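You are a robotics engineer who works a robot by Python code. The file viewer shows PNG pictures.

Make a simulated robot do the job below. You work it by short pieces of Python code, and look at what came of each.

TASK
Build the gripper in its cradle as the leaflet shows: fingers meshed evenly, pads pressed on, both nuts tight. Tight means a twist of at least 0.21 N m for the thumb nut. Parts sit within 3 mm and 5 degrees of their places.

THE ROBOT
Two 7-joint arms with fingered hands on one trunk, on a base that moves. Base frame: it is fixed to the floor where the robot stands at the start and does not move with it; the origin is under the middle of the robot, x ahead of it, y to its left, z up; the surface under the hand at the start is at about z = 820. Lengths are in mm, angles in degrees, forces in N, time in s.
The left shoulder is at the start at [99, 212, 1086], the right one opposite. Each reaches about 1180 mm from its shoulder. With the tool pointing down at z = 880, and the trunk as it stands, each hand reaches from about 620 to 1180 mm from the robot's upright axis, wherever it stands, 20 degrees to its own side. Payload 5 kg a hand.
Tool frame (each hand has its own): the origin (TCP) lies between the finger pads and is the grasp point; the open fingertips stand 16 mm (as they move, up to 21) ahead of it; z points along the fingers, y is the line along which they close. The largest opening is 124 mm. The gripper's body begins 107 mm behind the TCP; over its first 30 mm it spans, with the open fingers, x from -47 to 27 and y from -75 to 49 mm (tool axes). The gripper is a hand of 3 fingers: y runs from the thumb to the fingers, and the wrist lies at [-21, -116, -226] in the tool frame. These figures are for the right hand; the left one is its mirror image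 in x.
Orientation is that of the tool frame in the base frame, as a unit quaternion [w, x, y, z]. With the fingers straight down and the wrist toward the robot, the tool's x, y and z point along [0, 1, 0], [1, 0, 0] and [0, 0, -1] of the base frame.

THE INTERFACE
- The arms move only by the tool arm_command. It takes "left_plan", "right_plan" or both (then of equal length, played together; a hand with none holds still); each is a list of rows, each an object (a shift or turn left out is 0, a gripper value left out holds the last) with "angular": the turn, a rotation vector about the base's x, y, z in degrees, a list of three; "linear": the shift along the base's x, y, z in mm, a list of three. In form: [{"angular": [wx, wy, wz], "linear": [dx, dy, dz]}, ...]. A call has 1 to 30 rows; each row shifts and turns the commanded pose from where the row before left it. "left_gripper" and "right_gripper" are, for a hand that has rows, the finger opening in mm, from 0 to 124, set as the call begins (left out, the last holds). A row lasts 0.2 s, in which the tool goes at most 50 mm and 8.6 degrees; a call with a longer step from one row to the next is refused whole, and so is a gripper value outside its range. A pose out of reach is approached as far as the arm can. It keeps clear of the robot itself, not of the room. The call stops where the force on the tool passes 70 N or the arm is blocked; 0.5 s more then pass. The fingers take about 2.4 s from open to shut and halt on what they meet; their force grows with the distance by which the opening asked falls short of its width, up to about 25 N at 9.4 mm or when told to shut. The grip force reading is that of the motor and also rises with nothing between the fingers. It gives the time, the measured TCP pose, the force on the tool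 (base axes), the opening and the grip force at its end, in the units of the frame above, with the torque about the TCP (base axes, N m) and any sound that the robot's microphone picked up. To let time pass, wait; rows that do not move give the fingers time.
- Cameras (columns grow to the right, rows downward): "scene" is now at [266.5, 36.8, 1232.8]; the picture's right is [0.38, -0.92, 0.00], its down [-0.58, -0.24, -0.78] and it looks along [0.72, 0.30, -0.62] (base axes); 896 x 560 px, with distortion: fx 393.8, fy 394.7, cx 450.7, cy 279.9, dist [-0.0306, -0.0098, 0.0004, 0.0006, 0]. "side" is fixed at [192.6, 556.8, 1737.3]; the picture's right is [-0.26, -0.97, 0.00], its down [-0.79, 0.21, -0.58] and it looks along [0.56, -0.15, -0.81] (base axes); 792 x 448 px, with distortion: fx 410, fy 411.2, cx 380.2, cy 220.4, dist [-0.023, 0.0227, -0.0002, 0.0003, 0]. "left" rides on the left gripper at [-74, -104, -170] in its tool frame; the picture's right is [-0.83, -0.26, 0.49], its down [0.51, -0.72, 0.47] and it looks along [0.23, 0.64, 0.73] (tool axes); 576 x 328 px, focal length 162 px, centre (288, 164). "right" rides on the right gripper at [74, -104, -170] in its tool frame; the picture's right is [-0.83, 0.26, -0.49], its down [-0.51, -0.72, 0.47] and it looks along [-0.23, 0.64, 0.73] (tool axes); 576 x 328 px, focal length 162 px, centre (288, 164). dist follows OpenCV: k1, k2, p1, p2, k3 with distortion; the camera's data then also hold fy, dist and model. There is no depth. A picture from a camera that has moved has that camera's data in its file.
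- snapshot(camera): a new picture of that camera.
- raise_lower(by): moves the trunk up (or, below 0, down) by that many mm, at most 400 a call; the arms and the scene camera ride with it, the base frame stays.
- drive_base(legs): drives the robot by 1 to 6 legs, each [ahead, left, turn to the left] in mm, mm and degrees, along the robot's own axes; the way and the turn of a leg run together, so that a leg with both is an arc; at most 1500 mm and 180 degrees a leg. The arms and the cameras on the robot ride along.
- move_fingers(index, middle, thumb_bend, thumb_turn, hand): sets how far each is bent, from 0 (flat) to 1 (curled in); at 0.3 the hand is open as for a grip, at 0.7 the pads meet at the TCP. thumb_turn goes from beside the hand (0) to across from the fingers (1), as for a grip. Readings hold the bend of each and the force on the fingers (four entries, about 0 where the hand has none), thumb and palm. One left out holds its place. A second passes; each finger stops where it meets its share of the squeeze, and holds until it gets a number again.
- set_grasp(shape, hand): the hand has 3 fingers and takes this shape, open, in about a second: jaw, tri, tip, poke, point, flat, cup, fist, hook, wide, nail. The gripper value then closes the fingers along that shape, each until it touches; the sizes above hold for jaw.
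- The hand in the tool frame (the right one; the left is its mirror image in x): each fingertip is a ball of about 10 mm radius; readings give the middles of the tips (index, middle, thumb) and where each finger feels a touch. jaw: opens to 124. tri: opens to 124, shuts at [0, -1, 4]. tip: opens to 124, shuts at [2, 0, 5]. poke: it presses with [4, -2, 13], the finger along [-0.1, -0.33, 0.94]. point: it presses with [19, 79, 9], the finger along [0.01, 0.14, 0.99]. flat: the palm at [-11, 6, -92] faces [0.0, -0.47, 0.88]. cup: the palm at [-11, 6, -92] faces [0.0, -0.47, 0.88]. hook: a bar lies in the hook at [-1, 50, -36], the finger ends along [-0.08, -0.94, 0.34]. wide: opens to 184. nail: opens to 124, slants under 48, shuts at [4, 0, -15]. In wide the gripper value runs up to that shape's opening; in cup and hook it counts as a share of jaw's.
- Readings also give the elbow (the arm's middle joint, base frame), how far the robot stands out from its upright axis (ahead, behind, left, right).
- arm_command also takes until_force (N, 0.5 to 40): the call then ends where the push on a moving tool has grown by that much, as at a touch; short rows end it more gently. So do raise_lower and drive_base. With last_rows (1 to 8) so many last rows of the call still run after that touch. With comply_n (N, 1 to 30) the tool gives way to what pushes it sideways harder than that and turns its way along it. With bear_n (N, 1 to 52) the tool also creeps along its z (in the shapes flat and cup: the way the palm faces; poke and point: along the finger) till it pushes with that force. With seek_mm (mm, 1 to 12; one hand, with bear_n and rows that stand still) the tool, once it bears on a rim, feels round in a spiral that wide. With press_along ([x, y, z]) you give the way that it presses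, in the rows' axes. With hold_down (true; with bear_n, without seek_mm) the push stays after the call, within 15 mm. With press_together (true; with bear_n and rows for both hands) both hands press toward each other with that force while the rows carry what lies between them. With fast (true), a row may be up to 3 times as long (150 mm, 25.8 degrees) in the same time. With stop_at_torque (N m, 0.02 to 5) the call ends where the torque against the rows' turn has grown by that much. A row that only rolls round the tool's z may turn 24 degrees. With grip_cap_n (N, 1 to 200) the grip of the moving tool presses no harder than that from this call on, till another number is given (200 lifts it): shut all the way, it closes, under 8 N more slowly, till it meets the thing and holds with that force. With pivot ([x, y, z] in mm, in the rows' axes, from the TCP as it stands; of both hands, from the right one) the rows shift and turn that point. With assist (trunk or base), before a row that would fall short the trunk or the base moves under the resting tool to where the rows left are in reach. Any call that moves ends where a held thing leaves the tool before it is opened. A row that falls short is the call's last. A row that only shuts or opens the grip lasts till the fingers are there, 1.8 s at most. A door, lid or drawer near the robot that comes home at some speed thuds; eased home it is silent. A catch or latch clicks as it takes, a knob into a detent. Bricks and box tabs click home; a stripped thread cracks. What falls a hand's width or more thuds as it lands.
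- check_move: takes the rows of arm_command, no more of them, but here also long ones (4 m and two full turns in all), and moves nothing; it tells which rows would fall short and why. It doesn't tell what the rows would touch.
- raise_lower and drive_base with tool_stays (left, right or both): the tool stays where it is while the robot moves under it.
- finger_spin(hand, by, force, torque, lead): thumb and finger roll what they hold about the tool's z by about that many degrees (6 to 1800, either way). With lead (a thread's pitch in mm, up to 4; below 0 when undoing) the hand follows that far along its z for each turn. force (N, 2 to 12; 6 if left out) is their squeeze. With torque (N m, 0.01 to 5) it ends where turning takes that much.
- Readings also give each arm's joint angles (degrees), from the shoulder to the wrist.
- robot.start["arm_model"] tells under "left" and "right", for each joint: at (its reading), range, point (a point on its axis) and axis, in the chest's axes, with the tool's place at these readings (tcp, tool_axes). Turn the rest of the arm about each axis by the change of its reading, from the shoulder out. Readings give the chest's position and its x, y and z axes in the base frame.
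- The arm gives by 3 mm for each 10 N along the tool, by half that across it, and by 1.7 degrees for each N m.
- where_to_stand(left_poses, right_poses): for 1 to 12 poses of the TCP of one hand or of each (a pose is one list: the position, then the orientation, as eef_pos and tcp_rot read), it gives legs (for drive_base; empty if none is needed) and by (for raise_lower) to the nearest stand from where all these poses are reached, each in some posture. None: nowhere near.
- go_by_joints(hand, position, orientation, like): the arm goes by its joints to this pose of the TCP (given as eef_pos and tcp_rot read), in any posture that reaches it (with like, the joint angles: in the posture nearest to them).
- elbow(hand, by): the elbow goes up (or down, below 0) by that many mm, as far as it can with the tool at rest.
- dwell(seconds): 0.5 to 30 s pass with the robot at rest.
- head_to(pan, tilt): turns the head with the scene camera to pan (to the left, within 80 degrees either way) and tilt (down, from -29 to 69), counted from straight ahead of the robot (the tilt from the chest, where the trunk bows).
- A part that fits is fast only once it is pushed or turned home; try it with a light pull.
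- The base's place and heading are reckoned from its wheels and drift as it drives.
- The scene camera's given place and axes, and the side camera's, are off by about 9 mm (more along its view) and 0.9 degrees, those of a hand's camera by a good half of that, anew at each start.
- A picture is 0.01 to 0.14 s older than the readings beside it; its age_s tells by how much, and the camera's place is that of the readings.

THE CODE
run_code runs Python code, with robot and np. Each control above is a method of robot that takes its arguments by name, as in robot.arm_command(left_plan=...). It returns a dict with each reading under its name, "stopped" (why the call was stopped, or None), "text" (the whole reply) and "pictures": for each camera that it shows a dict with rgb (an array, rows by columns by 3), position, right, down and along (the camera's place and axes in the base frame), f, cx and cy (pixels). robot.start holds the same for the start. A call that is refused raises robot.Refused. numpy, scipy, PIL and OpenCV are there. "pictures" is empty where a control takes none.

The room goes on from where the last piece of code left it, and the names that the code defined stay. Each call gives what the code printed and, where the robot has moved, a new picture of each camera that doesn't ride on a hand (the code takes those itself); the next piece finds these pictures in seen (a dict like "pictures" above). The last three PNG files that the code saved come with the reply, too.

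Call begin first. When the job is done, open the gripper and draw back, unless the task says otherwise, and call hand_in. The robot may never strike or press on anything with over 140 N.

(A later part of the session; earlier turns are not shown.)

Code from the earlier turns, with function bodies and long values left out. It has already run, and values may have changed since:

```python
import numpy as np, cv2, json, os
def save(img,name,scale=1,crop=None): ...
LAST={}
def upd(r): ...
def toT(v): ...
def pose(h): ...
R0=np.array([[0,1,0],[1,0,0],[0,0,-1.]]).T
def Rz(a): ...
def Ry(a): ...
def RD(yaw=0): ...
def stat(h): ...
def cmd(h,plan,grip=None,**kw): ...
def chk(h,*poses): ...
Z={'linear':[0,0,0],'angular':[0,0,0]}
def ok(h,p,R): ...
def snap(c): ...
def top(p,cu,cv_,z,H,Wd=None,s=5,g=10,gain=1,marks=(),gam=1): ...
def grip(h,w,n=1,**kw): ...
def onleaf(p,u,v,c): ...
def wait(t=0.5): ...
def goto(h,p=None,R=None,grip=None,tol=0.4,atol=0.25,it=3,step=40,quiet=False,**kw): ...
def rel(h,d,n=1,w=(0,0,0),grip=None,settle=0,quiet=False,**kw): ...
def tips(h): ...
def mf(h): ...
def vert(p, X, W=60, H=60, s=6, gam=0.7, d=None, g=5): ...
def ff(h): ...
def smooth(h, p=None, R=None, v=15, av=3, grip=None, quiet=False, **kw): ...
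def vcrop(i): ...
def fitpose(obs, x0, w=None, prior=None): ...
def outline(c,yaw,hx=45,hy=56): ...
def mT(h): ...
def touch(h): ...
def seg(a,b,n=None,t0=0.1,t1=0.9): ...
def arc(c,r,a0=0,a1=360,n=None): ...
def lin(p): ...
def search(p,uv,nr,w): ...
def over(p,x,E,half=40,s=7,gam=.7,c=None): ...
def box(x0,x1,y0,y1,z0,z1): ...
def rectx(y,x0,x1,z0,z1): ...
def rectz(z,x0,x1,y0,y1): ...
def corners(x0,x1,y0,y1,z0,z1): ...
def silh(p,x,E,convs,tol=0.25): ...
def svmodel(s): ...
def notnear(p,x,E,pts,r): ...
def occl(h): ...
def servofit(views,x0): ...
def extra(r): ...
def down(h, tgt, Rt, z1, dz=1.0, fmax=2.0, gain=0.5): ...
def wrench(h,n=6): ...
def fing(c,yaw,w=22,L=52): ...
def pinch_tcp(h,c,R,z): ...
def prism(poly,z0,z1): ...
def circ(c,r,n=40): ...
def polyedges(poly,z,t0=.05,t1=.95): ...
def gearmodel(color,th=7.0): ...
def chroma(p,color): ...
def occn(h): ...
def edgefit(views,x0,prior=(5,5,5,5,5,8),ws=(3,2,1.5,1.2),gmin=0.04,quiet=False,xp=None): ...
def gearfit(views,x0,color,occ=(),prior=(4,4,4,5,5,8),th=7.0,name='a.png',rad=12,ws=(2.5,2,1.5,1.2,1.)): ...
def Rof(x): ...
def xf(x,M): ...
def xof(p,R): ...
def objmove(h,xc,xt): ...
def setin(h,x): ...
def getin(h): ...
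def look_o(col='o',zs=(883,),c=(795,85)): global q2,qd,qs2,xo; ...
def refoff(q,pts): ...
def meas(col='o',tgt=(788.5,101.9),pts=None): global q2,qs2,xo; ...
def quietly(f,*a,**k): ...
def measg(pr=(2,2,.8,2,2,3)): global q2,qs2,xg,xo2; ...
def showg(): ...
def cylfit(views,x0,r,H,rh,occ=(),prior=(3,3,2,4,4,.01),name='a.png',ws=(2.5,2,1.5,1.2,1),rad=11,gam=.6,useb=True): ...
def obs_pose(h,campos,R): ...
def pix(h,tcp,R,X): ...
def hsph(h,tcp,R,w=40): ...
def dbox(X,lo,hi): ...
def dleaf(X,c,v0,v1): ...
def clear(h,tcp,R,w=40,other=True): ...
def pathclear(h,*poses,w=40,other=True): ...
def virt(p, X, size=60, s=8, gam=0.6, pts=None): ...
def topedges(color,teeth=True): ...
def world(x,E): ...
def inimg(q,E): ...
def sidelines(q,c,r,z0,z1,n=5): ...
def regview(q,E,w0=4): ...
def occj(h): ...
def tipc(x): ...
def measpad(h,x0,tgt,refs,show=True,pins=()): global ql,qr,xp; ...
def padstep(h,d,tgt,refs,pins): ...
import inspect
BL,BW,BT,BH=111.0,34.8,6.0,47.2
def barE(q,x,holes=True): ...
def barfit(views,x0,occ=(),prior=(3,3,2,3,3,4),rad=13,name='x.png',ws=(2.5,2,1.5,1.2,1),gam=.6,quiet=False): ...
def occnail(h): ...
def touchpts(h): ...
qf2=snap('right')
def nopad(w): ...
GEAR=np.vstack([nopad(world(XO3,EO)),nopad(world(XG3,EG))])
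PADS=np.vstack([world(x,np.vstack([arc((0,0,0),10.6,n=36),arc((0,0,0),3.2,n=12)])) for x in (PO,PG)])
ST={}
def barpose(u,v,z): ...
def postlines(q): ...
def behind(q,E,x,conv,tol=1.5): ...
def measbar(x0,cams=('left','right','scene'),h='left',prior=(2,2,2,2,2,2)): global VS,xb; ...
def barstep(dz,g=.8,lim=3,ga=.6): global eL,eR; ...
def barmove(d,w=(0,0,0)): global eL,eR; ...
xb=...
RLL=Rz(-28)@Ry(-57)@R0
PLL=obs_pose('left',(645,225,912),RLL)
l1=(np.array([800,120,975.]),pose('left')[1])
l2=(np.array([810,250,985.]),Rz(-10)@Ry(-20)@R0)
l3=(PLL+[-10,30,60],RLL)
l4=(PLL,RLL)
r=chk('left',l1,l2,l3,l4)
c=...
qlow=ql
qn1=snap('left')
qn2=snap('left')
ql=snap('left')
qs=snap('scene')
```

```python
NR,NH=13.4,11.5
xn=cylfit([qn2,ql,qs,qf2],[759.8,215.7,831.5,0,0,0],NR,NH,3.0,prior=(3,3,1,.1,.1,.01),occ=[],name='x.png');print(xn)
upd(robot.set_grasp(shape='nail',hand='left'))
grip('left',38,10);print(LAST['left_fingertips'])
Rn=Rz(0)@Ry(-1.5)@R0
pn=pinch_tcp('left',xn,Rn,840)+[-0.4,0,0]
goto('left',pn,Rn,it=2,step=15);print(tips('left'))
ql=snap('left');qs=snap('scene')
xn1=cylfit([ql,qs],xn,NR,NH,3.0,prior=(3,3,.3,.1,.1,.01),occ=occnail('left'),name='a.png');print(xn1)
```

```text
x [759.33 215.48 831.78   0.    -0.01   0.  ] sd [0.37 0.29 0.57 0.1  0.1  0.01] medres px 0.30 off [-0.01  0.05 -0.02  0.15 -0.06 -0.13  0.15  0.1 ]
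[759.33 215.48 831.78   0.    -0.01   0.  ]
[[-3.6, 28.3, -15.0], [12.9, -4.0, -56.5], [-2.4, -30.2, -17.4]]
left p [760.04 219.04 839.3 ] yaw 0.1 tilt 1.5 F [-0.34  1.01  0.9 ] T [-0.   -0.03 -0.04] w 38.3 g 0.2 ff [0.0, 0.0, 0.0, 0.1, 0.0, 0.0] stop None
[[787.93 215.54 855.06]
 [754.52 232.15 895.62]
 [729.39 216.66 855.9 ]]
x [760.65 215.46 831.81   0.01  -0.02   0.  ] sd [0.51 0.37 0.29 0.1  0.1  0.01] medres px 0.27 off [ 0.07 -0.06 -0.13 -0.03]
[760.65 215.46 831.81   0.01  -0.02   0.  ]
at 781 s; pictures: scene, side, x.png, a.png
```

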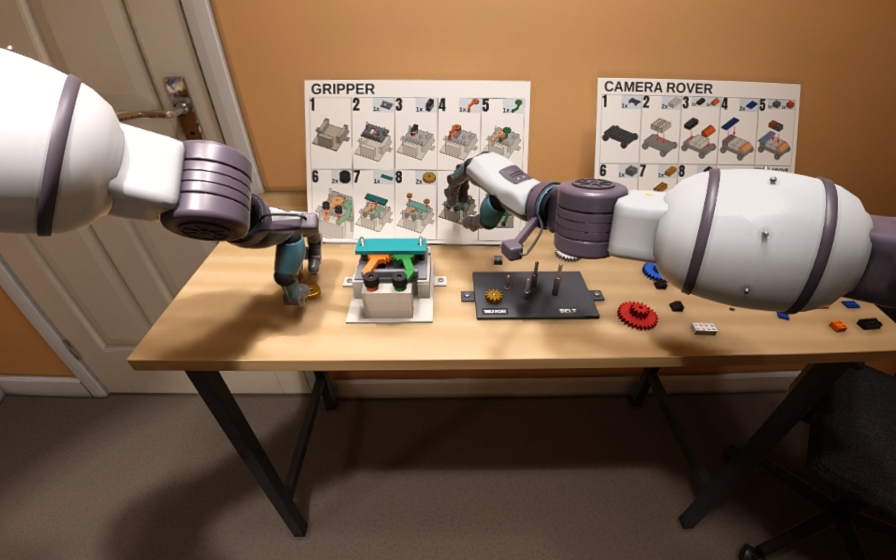

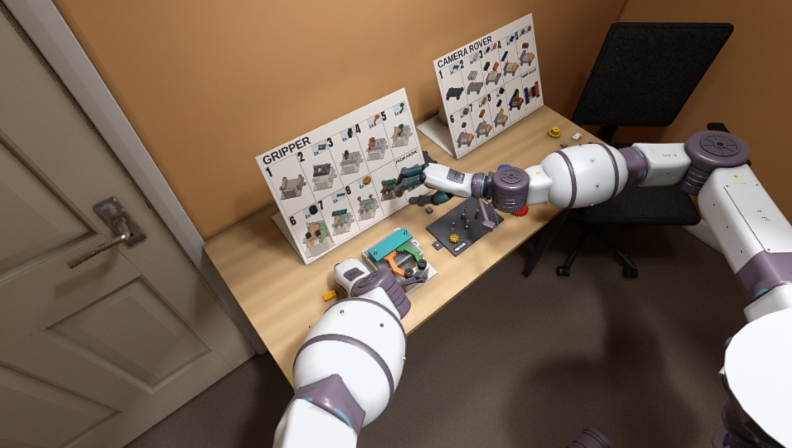

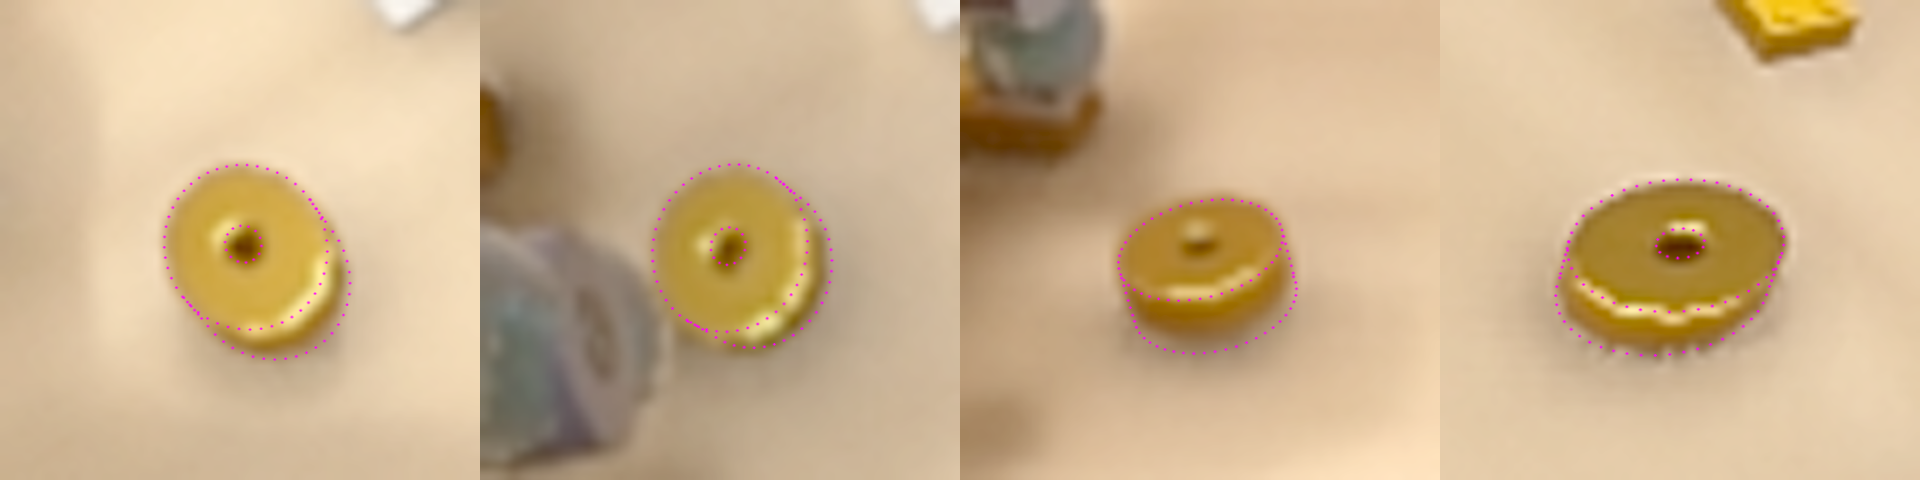

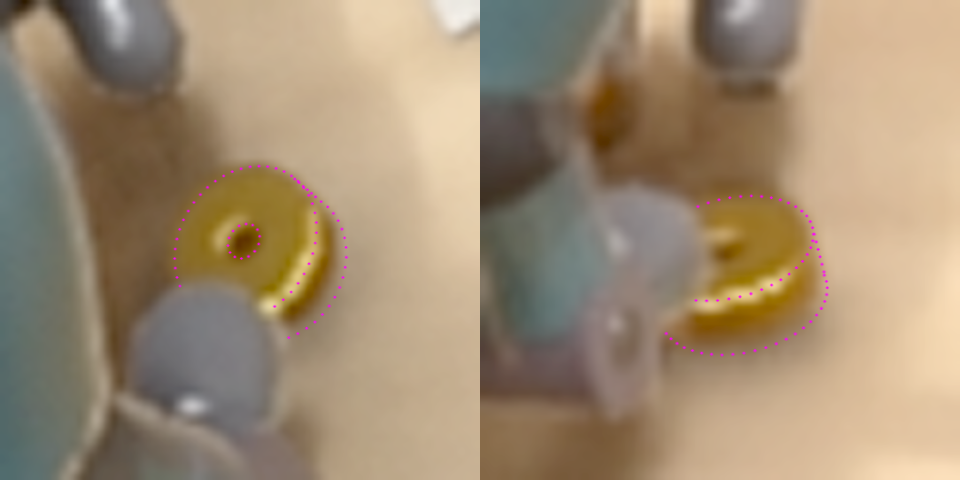

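```python
NH=10.0
tg=np.array([761.0,218.7,819.0])
goto('left',tg+[0,0,5],Rn,it=1,step=5);goto('left',tg,Rn,it=3,step=3)
for i in range(6):
    p=pose('left')[0];d=np.clip((tg-p)*.6,-.8,.8);d[2]=-1.0
    rel('left',d,settle=3,quiet=True);print(pose('left')[0],ff('left'),mf('left'))
    if ff('left').sum()>0.8: break
print(tips('left'))
ql=snap('left');qs=snap('scene')
xn1=cylfit([ql],xn,NR,NH,3.0,prior=(3,3,.3,.1,.1,.01),occ=occnail('left'),name='a.png');print(xn1)
```

```text
left p [761.49 219.41 824.5 ] yaw -0.4 tilt 1.6 F [-0.72 -0.68  0.1 ] T [ 0.02 -0.01  0.  ] w 38.3 g 0.0 ff [0.1, 0.0, 0.1, 0.0, 0.0, 0.0] stop None
left p [760.14 218.24 817.6 ] yaw -0.0 tilt 1.4 F [-0.26 -0.11 -0.7 ] T [-0.01  0.   -0.04] w 38.3 g 0.1 ff [0.1, 0.1, 0.0, 0.1, 0.0, 0.1] stop None
[761.29 218.41 816.6 ] [0. 0. 0. 0. 0. 0.] [-0.06  0.04 -0.45]
[761.54 218.74 817.1 ] [0.1 0.1 0.  0.  0.  0.1] [ 0.26 -0.27 -0.07]
[761.39 220.21 816.  ] [0.1 0.1 0.  0.1 0.  0. ] [-0.08  0.1   0.12]
[761.24 218.54 815.4 ] [0.4 0.  0.  0.  0.4 0. ] [0.04 0.03 1.  ]
[761.35 218.28 815.6 ] [2.5 0.1 0.  0.1 1.6 0. ] [0.17 0.71 4.15]
[[790.07 214.3  829.7 ]
 [755.76 231.08 871.99]
 [731.21 214.51 831.26]]
x [759.63 216.7  831.78   0.    -0.01   0.  ] sd [0.48 0.39 0.3  0.1  0.1  0.01] medres px 0.21 off [-0.    0.01]
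[759.63 216.7  831.78   0.    -0.01   0.  ]
at 790 s; pictures: scene, side, a.png
```

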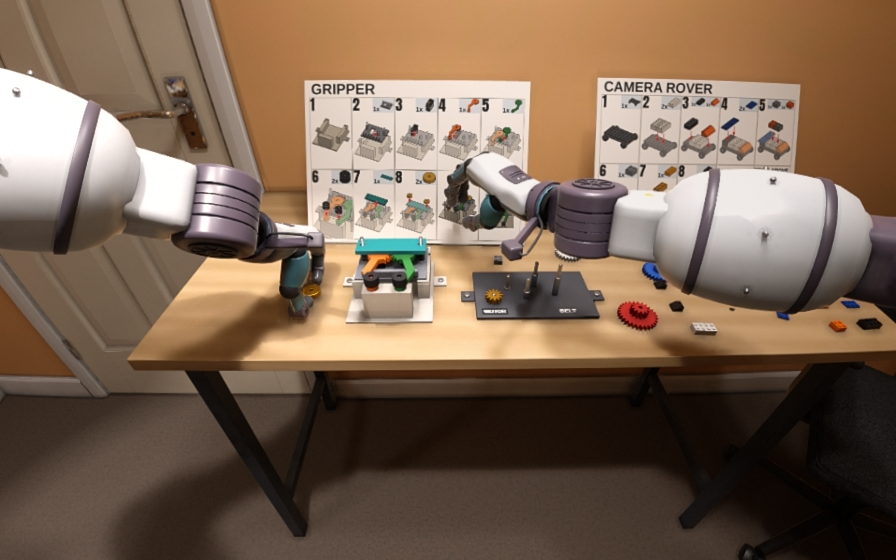

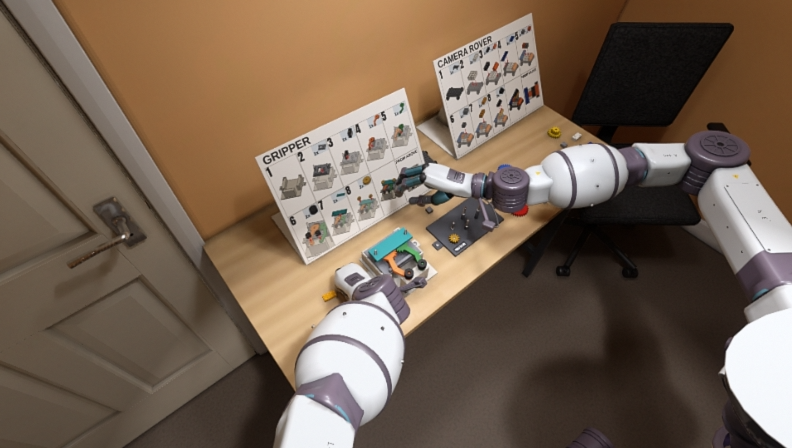

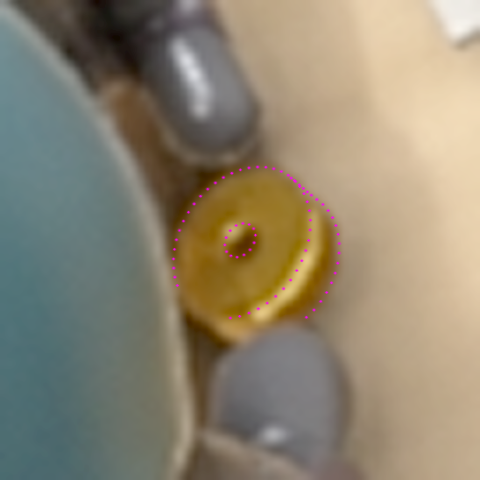

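```python
def nutoff(h,x0):
    q=snap(h);x=quietly(cylfit,[q],x0,NR,NH,3.0,prior=(3,3,.1,.1,.1,.01),occ=occnail(h),name='a.png')
    p,R=pose(h);o=R.T@(x[:3]-p);print('nut in tool',o,'tips',LAST[h+'_fingertips'],ff(h));return x,o
rel('left',[0,0,1.0],settle=2,quiet=True)
for i in range(4):
    x,o=nutoff('left',[759.6,216.2,831.5,0,0,0])
    ex=o[0]+3.3
    if abs(ex)<0.6: break
    rel('left',[np.clip((o[1]+.6)*.5,-1,1),np.clip(ex*.9,-2.5,2.5),0],settle=3,quiet=True)
print(pose('left')[0],mf('left'))
```

```text
nut in tool [ -1.45  -0.85 -16.03] tips [[-4.9, 28.9, -15.3], [12.9, -4.0, -56.5], [-3.7, -29.7, -16.5]] [2.1 0.1 0.  0.  0.6 0. ]
nut in tool [ -2.72  -0.07 -16.83] tips [[-4.1, 29.5, -14.7], [12.9, -4.0, -56.5], [-1.2, -30.0, -15.5]] [2.1 0.1 0.  0.  0.1 0. ]
[761.62 218.93 814.7 ] [ 0.01 -0.95  2.69]
at 791 s; pictures: scene, side, a.png
```

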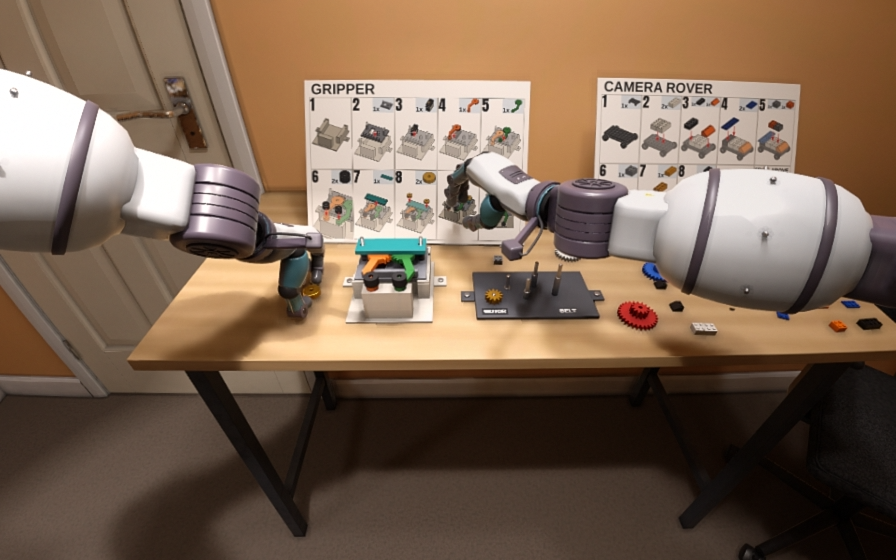

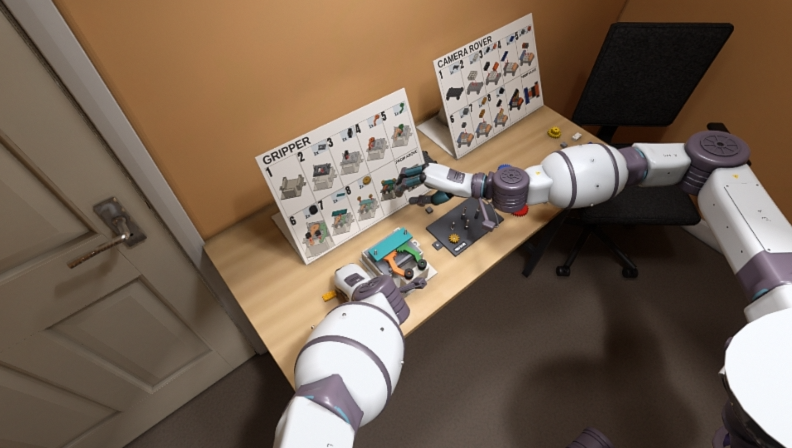

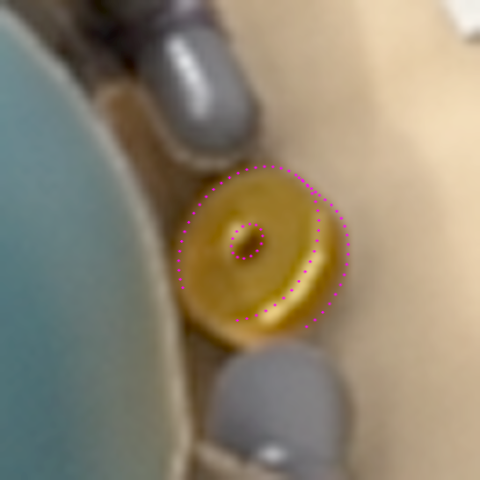

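```python
cmd('left',[Z]*10,0,bear_n=2,grip_cap_n=6);stat('left');print(touch('left'),tips('left'))
rel('left',[0,0,9],4,settle=3);print(touch('left'),LAST['left_fingertips'])
for i in range(4):
    wait(1.0);print(LAST['left_width'],ff('left'),mf('left'),touch('left'))
ql=snap('left');qs=snap('scene');qr=snap('right')
p,R=pose('left')
xn1=cylfit([ql,qs],[*(p+R@[-3,0,-16.5]),0,0,0],NR,NH,3.0,prior=(3,3,2,8,8,.01),occ=occnail('left'),name='a.png');print(xn1)
```

```text
left p [760.08 219.13 814.1 ] yaw -0.0 tilt 1.5 F [-0.32 -0.52  2.9 ] T [-0.03  0.    0.01] w 21.3 g 6.2 ff [7.2, 0.1, 0.1, 0.0, 5.8, 0.0] stop None
left_touch: [[-5.7, 11.7, -13.0], -, [-3.4, -15.5, -16.2]] [[779.17 214.25 830.17]
 [753.8  230.68 884.02]
 [736.77 216.06 829.9 ]]
left p [761.12 220.33 823.2 ] yaw -0.0 tilt 1.7 F [ 0.05 -0.13 -0.7 ] T [0.   0.01 0.02] w 21.2 g 5.8 ff [5.0, 0.1, 0.0, 0.0, 5.0, 0.0] stop None
left_touch: [[-4.8, 12.3, -15.4], -, [-2.7, -13.9, -16.7]] [[-4.7, 19.0, -13.9], [12.8, -4.2, -71.7], [-3.0, -22.9, -16.4]]
21.2 [5.  0.1 0.  0.1 4.9 0.1] [-0.13 -0.27 -0.21] left_touch: [[-5.5, 12.6, -14.6], -, [-3.1, -13.9, -16.0]]
21.2 [4.9 0.  0.  0.  4.9 0. ] [ 0.02  0.11 -0.35] left_touch: [[-4.8, 11.8, -15.1], -, [-2.5, -13.6, -15.5]]
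21.2 [5.1 0.  0.  0.1 5.  0. ] [ 0.09  0.08 -0.03] left_touch: [[-5.3, 12.2, -15.0], -, [-2.7, -13.6, -16.1]]
21.2 [5.  0.  0.1 0.  5.  0. ] [ 0.14 -0.06 -0.62] left_touch: [[-4.8, 12.4, -14.8], -, [-3.3, -13.7, -16.4]]
x [762.34 216.32 840.21   0.89  -0.48  -0.  ] sd [1.17 0.64 1.35 2.47 3.08 0.01] medres px 0.22 off [-0.11  0.03  0.15  0.03]
[762.34 216.32 840.21   0.89  -0.48  -0.  ]
at 799 s; pictures: scene, side, a.png
```

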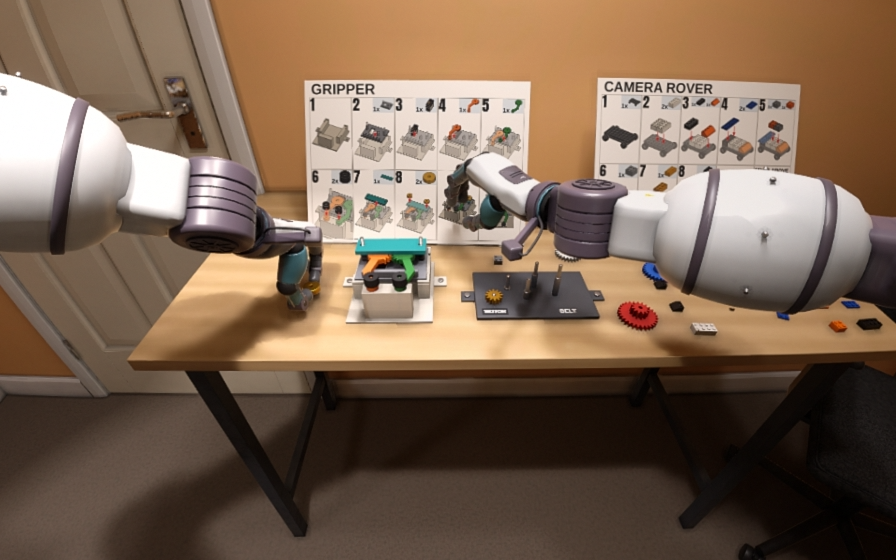

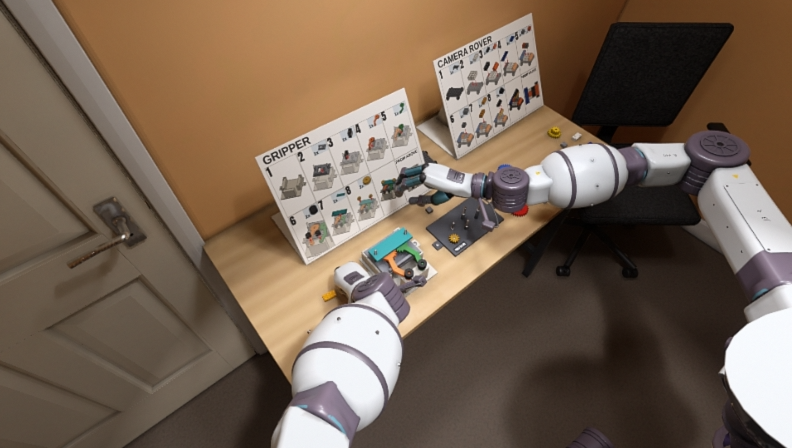

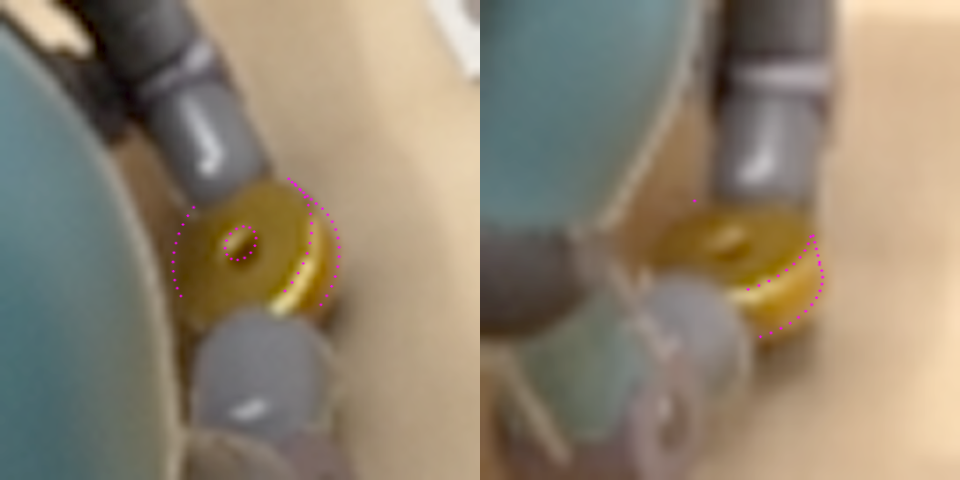

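```python
n1=(np.array([765,220,930.]),Rn);n2=(np.array([801.5,132.5,918.]),Rn)
print(pathclear('left',n1,n2,w=22));chk('left',n1,n2)
smooth('left',*n1,v=8);print(touch('left'));smooth('left',*n2,v=8);print(touch('left'))
wait(.5)
ql=snap('left');qs=snap('scene');qr=snap('right')
p,R=pose('left');c=p+R@[-3.8,-.8,-16.5]
save(np.hstack([virt(q,c-[0,0,15],70,8,gam=.6) for q in (ql,qr,qs)]),'a.png')
```

```text
{'table': (-14, 0), 'cradle': (-10, 0), 'leaf1': (101, 6), 'leaf2': (430, 6), 'wall': (283, 8), 'other': (116, 8)}
-14
every row is in reach
left fingertips at the last pose, as now bent (base frame): [[708.0, 433.0, 932.0], [678.0, 440.0, 988.0], [668.0, 418.0, 934.0]]
left p [764.65 219.18 928.4 ] yaw 0.1 tilt 1.6 F [-0.11 -1.04 -0.3 ] T [-0.01 -0.06  0.01] w 20.4 g 6.5 ff [6.3, 0.0, 0.0, 0.0, 6.2, 0.0] stop None
left_touch: [[-5.0, 10.8, -14.3], -, [-1.6, -15.1, -15.6]]
left p [801.55 133.74 918.1 ] yaw 0.2 tilt 1.5 F [ 0.46 -0.19 -1.2 ] T [-0.01  0.01  0.01] w 20.4 g 5.4 ff [6.2, 0.1, 0.1, 0.0, 6.3, 0.0] stop None
left_touch: [[-4.4, 10.2, -15.1], -, [-2.0, -14.8, -16.0]]
at 807 s; pictures: scene, side, a.png
```

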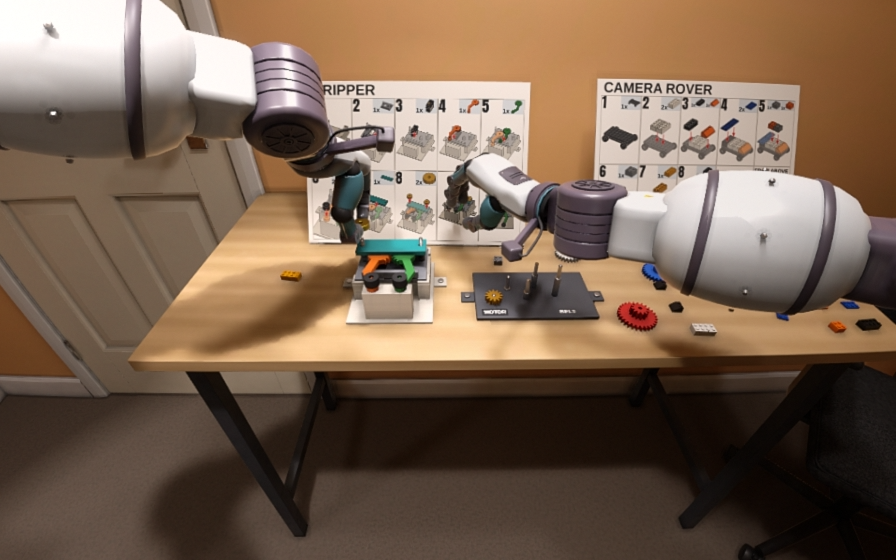

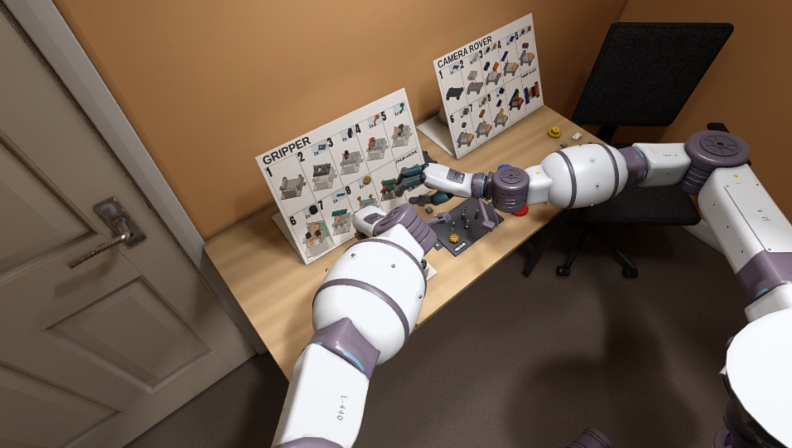

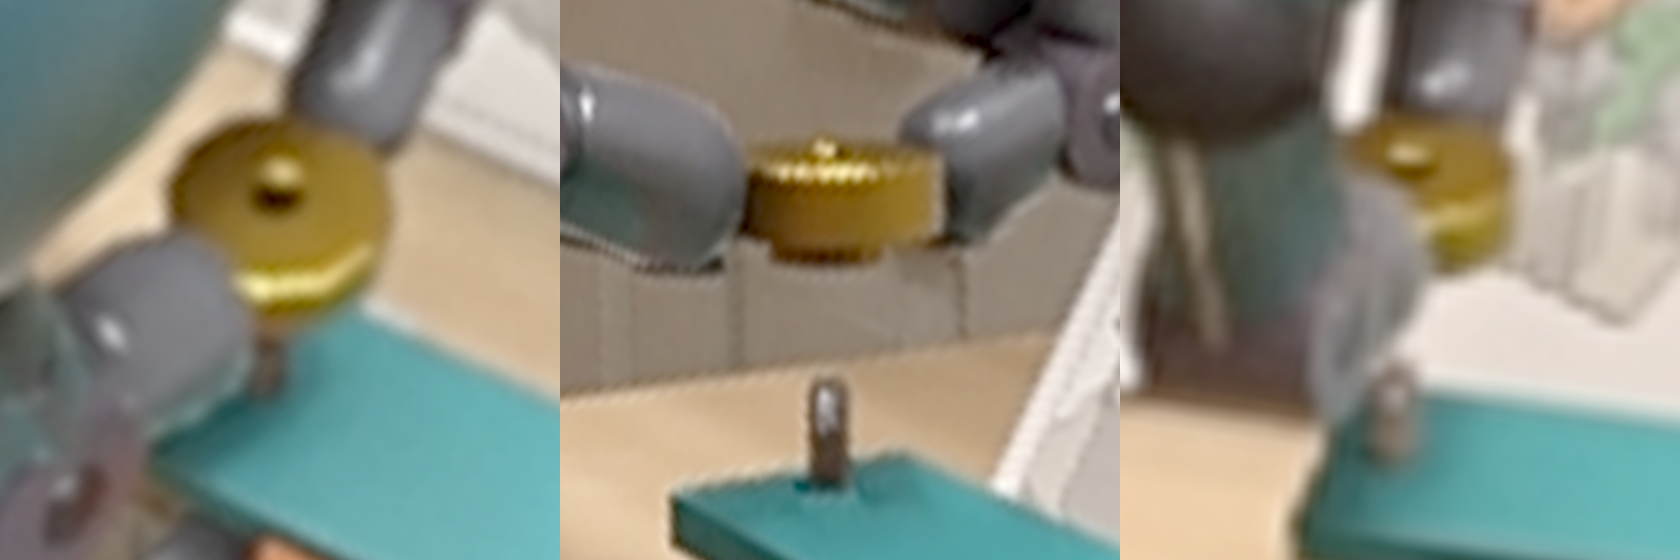

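```python
BT=6.8
BARC=prism([(-BL/2,-BW/2),(BL/2,-BW/2),(BL/2,BW/2),(-BL/2,BW/2)],-BT,0)
def asmE(q,k,oc,extra=()):
    E=np.vstack([GEAR,PADS,sidelines(q,ST['R'],5.6,868,880,n=8)]);E=inimg(q,E);E=E[~behind(q,E,XBS,BARC,2)]
    E=np.vstack([E]+[sidelines(q,ST[j],2.7,895,905,n=10) for j in k]+list(extra))
    return E[notnear(q,np.zeros(6),E,oc,15)]
XBS=np.array([801.3,82.2,891.8,0,0,-89.0])
oc=occnail('left')+[c]
vs=[regview(q,asmE(q,'LR',oc),w0=3) for q in (ql,qr,qs)];print([q['reg'] for q in vs])
XBS=barfit(vs+[regview(qlow,asmE(qlow,'L',[]),w0=3)],XBS,occ=oc,prior=(1,1,1,1,1,1),rad=16)
def nutE(q,x):
    Et=arc((0,0,-.5),13.2,n=48);Eb=arc((0,0,-8.3),13.2,n=48);Eh=arc((0,0,-11.6),7.0,n=24)
    cv_=[prism(circ((0,0),13.2,48),-8.3,-.5)]
    d=Rof(x).T@(q['position']-x[:3]);a=np.arctan2(d[1],d[0])
    E=[Et[silh(q,x,Et,cv_,.1)],Eb[silh(q,x,Eb,cv_,.1)]]
    if np.hypot(d[0],d[1])>.8*d[2]: E+=[seg((13.3*np.cos(t),13.3*np.sin(t),-1),(13.3*np.cos(t),13.3*np.sin(t),-8),n=6) for t in(a+np.pi/2,a-np.pi/2)]
    if q['cam']!='scene' and d[2]>np.hypot(d[0],d[1]): E+=[arc((0,0,-1),3.0,n=12)]
    if d[2]<.3*np.hypot(d[0],d[1]):
        k=silh(q,x,Eh,cv_+[prism(circ((0,0),7.0,24),-11.6,-8.3)],.1);E+=[Eh[k]]
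    return np.vstack(E)
def measnut(h,k,x0,cams=('left','right','scene'),prior=(2,2,1.5,3,3,.01),other=()):
    global xn,VS
    t=tips(h);oc=occnail(h);VS=[];Vw=[];x0=np.array(x0,float)
    for c_ in cams:
        q=snap(c_);E=asmE(q,k,oc+[x0[:3]-[0,0,5]]+list(other),[world(XBS,barE(q,XBS,False))]);q=regview(q,E,w0=3);VS.append(q)
        E=nutE(q,x0);Vw.append((q,E[notnear(q,x0,E,[t[0],t[2]]+oc[2:],10.5)]))
    xn=edgefit(Vw,x0,prior=prior,ws=(3,2,1.5,1.2,1),gmin=.02,quiet=True)
    b=xf(xn,[[0,0,-11.6]])[0];e=b[:2]-ST[k[0]][:2]
    print('nut',xn[:5],'botz %.1f'%b[2],'ERR',e,'F',mf(h),'T',mT(h),'w',LAST[h+'_width'],'tcp',pose(h)[0])
    ims=[]
    for q,E in Vw:
        pts=np.vstack([xf(xn,E[:,:3]),arc((*ST[k[0]][:2],905.3),2.7)[:,:3],arc((*ST[k[0]][:2],XBS[2]),2.7)[:,:3],xf(XBS,barE(q,XBS,False)[:,:3])])
        ims.append(virt(q,[*ST[k[0]][:2],(xn[2]+895)/2],64,8.5,pts=pts,gam=.6))
    save(np.hstack(ims),'a.png');return e
def nutstep(h,k,d,w=(0,0,0),**kw):
    p0=pose(h)[0];rel(h,d,max(1,int(abs(d[2])/3)),w=w,settle=4,quiet=True);x0=xn.copy();x0[:3]+=pose(h)[0]-p0
    return measnut(h,k,x0,**kw)
e=measnut('left','LR',[c[0],c[1]-1.5,c[2],0,0,0],prior=(3,3,2,5,5,.01))
e=measnut('left','LR',xn,prior=(3,3,2,5,5,.01))
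```

```text
[array([-0.14,  3.28,  0.71]), array([-2.45,  0.27, -0.06]), array([-0.28,  1.62,  0.34])]
x [800.86  82.78 892.9   -0.03  -1.18 -89.33] sd [0.24 0.22 0.19 0.09 0.18 0.16] medres px 0.17 off [-0.11 -0.08  0.03  0.06  0.06  0.1  -0.15 -0.03]
nut [801.25 127.57 934.27  -3.67   0.55] botz 922.7 ERR [ 0.36 -2.07] F [-0.24  0.45 -0.62] T [-0.02 -0.02  0.02] w 20.0 tcp [801.55 133.74 918.1 ]
nut [801.33 127.58 934.23  -3.91   0.52] botz 922.7 ERR [ 0.45 -2.11] F [-0.24  0.45 -0.62] T [-0.02 -0.02  0.02] w 20.0 tcp [801.55 133.74 918.1 ]
at 807 s; pictures: a.png
```

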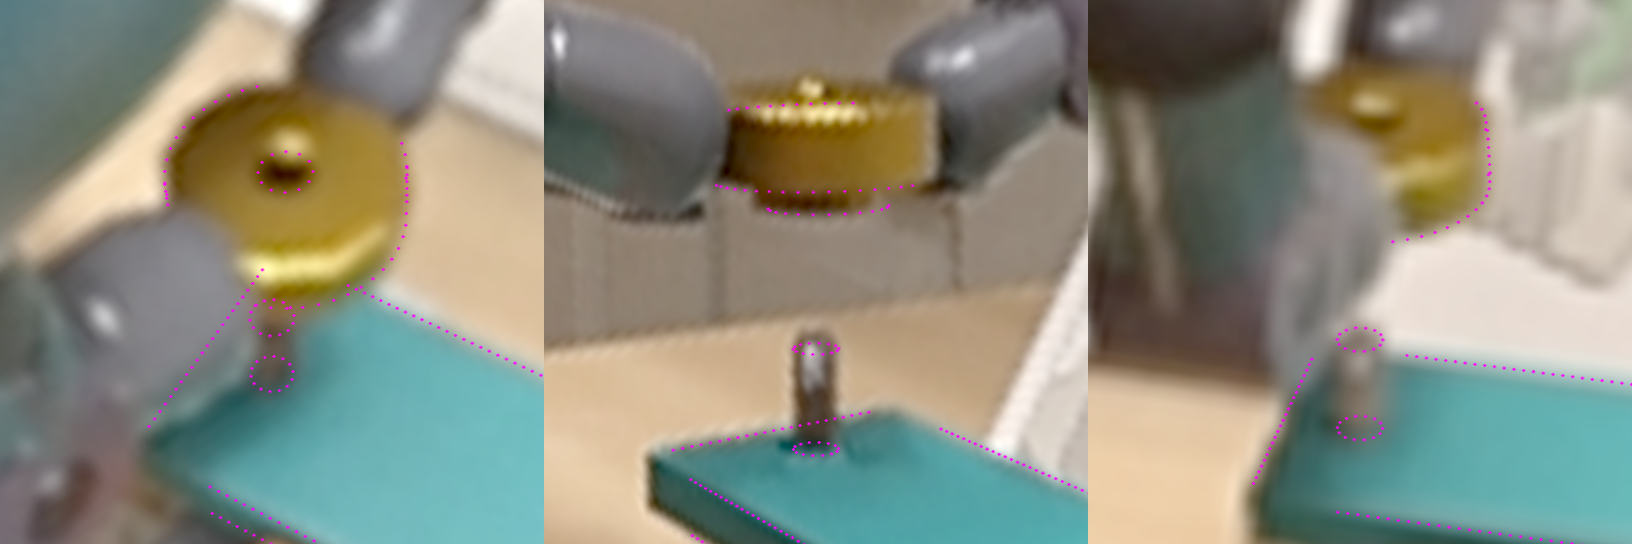

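```python
ND,NT=9.2,12.4
def nutE(q,x):
    Et=arc((0,0,-.5),13.2,n=48);Eb=arc((0,0,-ND),13.2,n=48);Eh=arc((0,0,-NT),7.1,n=24)
    cv_=[prism(circ((0,0),13.2,48),-ND,-.5)]
    d=Rof(x).T@(q['position']-x[:3]);a=np.arctan2(d[1],d[0]);hd=np.hypot(d[0],d[1])
    low=d[2]<.4*hd
    E=[Et[silh(q,x,Et,cv_,.1)]]
    kb=silh(q,x,Eb,cv_,.1)
    E+=[Eb[kb]]
    if hd>.8*d[2]: E+=[seg((13.3*np.cos(t),13.3*np.sin(t),-1),(13.3*np.cos(t),13.3*np.sin(t),-ND),n=6) for t in(a+np.pi/2,a-np.pi/2)]
    if q['cam']!='scene' and d[2]>hd: E+=[arc((0,0,-1),3.0,n=12)]
    if low:
        Eh=np.vstack([Eh]+[seg((7.1*np.cos(t),7.1*np.sin(t),-ND),(7.1*np.cos(t),7.1*np.sin(t),-NT),n=6,t0=.6,t1=1) for t in(a+np.pi/2,a-np.pi/2)])
        k=silh(q,x,Eh,cv_+[prism(circ((0,0),7.1,24),-NT,-ND)],.1);E+=[Eh[k]]
    return np.vstack(E)
src=inspect.getsource(measnut).replace('-11.6','-NT');exec(src)
e=measnut('left','LR',[800.3,127.3,935.8,0,0,0],prior=(2,2,1,2,2,.01))
for dz in (-7,-5): e=nutstep('left','LR',[np.clip(-e[0]*.8,-2,2),np.clip(-e[1]*.8,-2,2),dz],prior=(2,2,1.5,1.5,1.5,.01))
```

```text
nut [799.73 126.85 935.93   0.43   1.15] botz 923.5 ERR [-1.29 -1.96] F [-0.24  0.45 -0.62] T [-0.02 -0.02  0.02] w 20.0 tcp [801.55 133.74 918.1 ]
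nut [801.   127.76 928.96   1.23   0.97] botz 916.6 ERR [ 0.01 -0.88] F [-0.19 -0.06 -0.4 ] T [ 0.02 -0.01  0.02] w 20.0 tcp [802.73 133.46 911.4 ]
nut [801.42 128.98 923.29   1.43   1.39] botz 910.9 ERR [0.35 0.39] F [-0.04  0.08 -0.49] T [-0.   -0.01  0.  ] w 20.0 tcp [802.16 136.52 905.5 ]
at 810 s; pictures: scene, side, a.png
```

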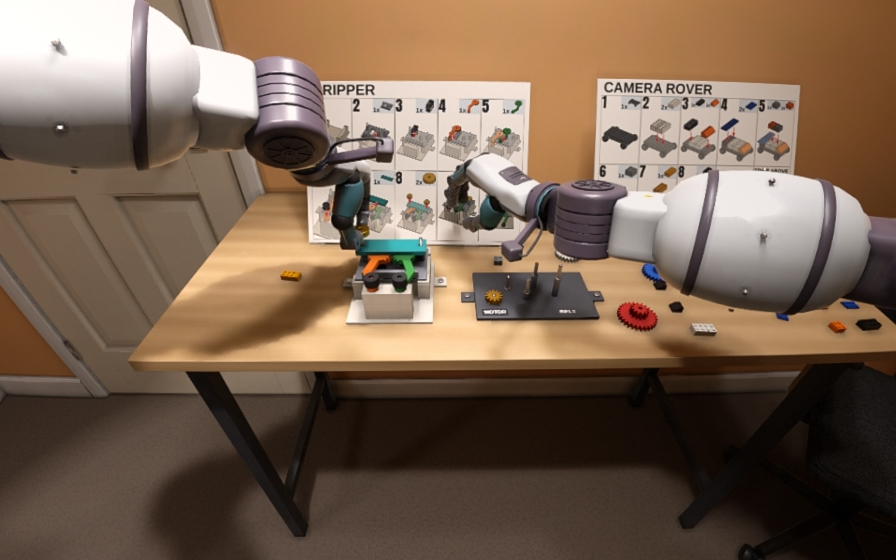

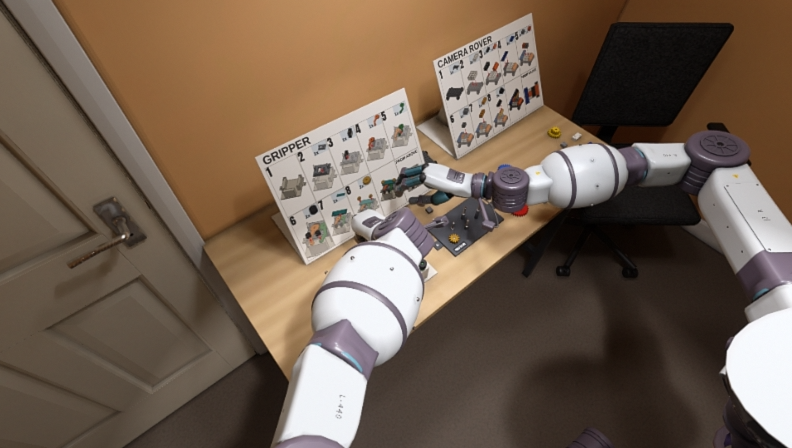

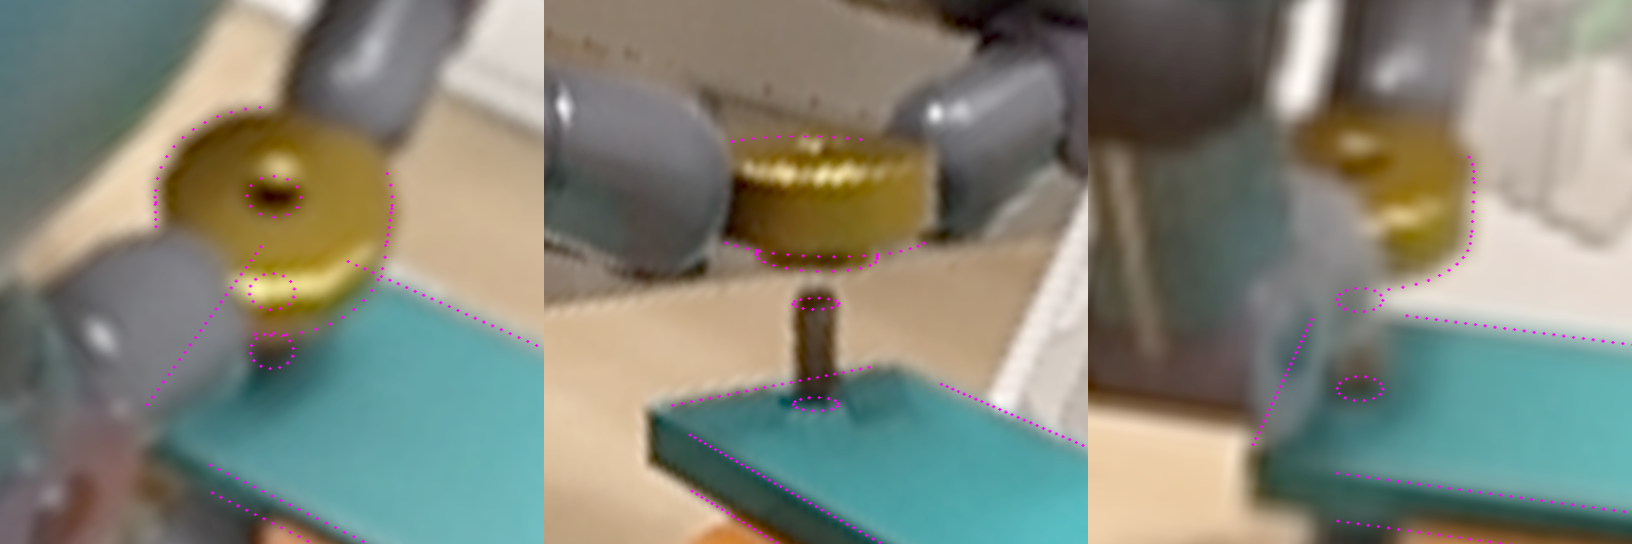

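```python
for i in range(12):
    e=nutstep('left','LR',[np.clip(-e[0]*.5,-.6,.6),np.clip(-e[1]*.5,-.6,.6),-1.2],prior=(2,2,1.5,1.5,1.5,.01));f=mf('left');print('   ',ff('left'))
    if f[2]>1.0 or np.hypot(f[0],f[1])>3 or abs(xn[3])>5 or abs(xn[4])>5: break
```

```text
nut [801.26 127.79 922.51   1.4    1.38] botz 910.1 ERR [ 0.19 -0.81] F [-0.04 -0.29 -0.25] T [0.01 0.03 0.  ] w 20.0 tcp [802.14 134.9  905.1 ]
    [5.  0.  0.  0.  5.  0.1]
nut [801.2  128.74 921.47   1.26   1.29] botz 909.1 ERR [0.14 0.11] F [-0.06 -0.16 -0.56] T [-0.01  0.01  0.  ] w 20.0 tcp [802.61 135.79 903.8 ]
    [5.  0.1 0.  0.  5.  0. ]
nut [801.28 128.86 920.19   1.04   1.  ] botz 907.8 ERR [0.28 0.18] F [ 0.14 -0.07 -0.49] T [-0.02 -0.02  0.  ] w 20.0 tcp [802.71 137.59 902.9 ]
    [5.  0.  0.  0.  4.9 0. ]
nut [800.96 128.63 919.26   1.25   0.92] botz 906.9 ERR [-0.02 -0.  ] F [-0.07  0.03 -0.24] T [-0.04 -0.01 -0.01] w 20.0 tcp [802.29 135.27 902.  ]
    [5.1 0.1 0.  0.1 5.  0. ]
nut [801.13 128.27 917.82   1.68   0.77] botz 905.4 ERR [ 0.19 -0.27] F [ 0.05  0.12 -0.12] T [0.01 0.01 0.02] w 20.0 tcp [802.34 134.6  899.9 ]
    [5.1 0.1 0.  0.  5.  0.1]
nut [800.89 128.32 916.69   1.95   0.8 ] botz 904.3 ERR [-0.05 -0.16] F [-0.01 -0.36 -0.14] T [-0.01  0.01  0.  ] w 20.0 tcp [802.07 135.26 898.7 ]
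    [5.  0.  0.  0.1 5.  0. ]
nut [801.09 128.34 915.54   2.07   0.78] botz 903.2 ERR [ 0.15 -0.12] F [ 0.23  0.33 -0.39] T [ 0.01 -0.01  0.02] w 20.0 tcp [802.98 135.63 897.5 ]
    [5. 0. 0. 0. 5. 0.]
nut [801.06 128.13 914.54   2.47   0.39] botz 902.1 ERR [ 0.2  -0.24] F [-0.07  0.29 -0.57] T [ 0.01 -0.01 -0.02] w 20.0 tcp [802.08 135.03 897.1 ]
    [5.1 0.  0.1 0.1 4.9 0. ]
nut [801.11 128.32 913.36   2.19   0.16] botz 901.0 ERR [ 0.3  -0.11] F [ 0.21  0.32 -0.4 ] T [0.   0.01 0.01] w 20.0 tcp [801.48 135.39 896.  ]
    [5. 0. 0. 0. 5. 0.]
nut [801.34 128.44 912.12   1.88  -0.13] botz 899.7 ERR [ 0.59 -0.05] F [ 0.02 -0.1  -0.38] T [-0.05  0.04  0.  ] w 20.0 tcp [802.84 135.8  894.1 ]
    [4.9 0.1 0.1 0.1 4.9 0. ]
nut [800.27 128.31 911.22   2.27  -0.23] botz 898.8 ERR [-0.45 -0.1 ] F [ 0.18  0.01 -0.25] T [ 0.04  0.02 -0.01] w 20.0 tcp [800.73 135.16 892.5 ]
    [5.  0.  0.  0.1 4.6 0. ]
nut [800.95 128.46 910.38   1.59  -0.1 ] botz 898.0 ERR [ 0.19 -0.1 ] F [1.15 0.27 0.26] T [0.   0.01 0.01] w 20.0 tcp [801.72 135.72 892.4 ]
    [5.3 0.  0.  0.  4.3 0.1]
at 823 s; pictures: scene, side, a.png
```

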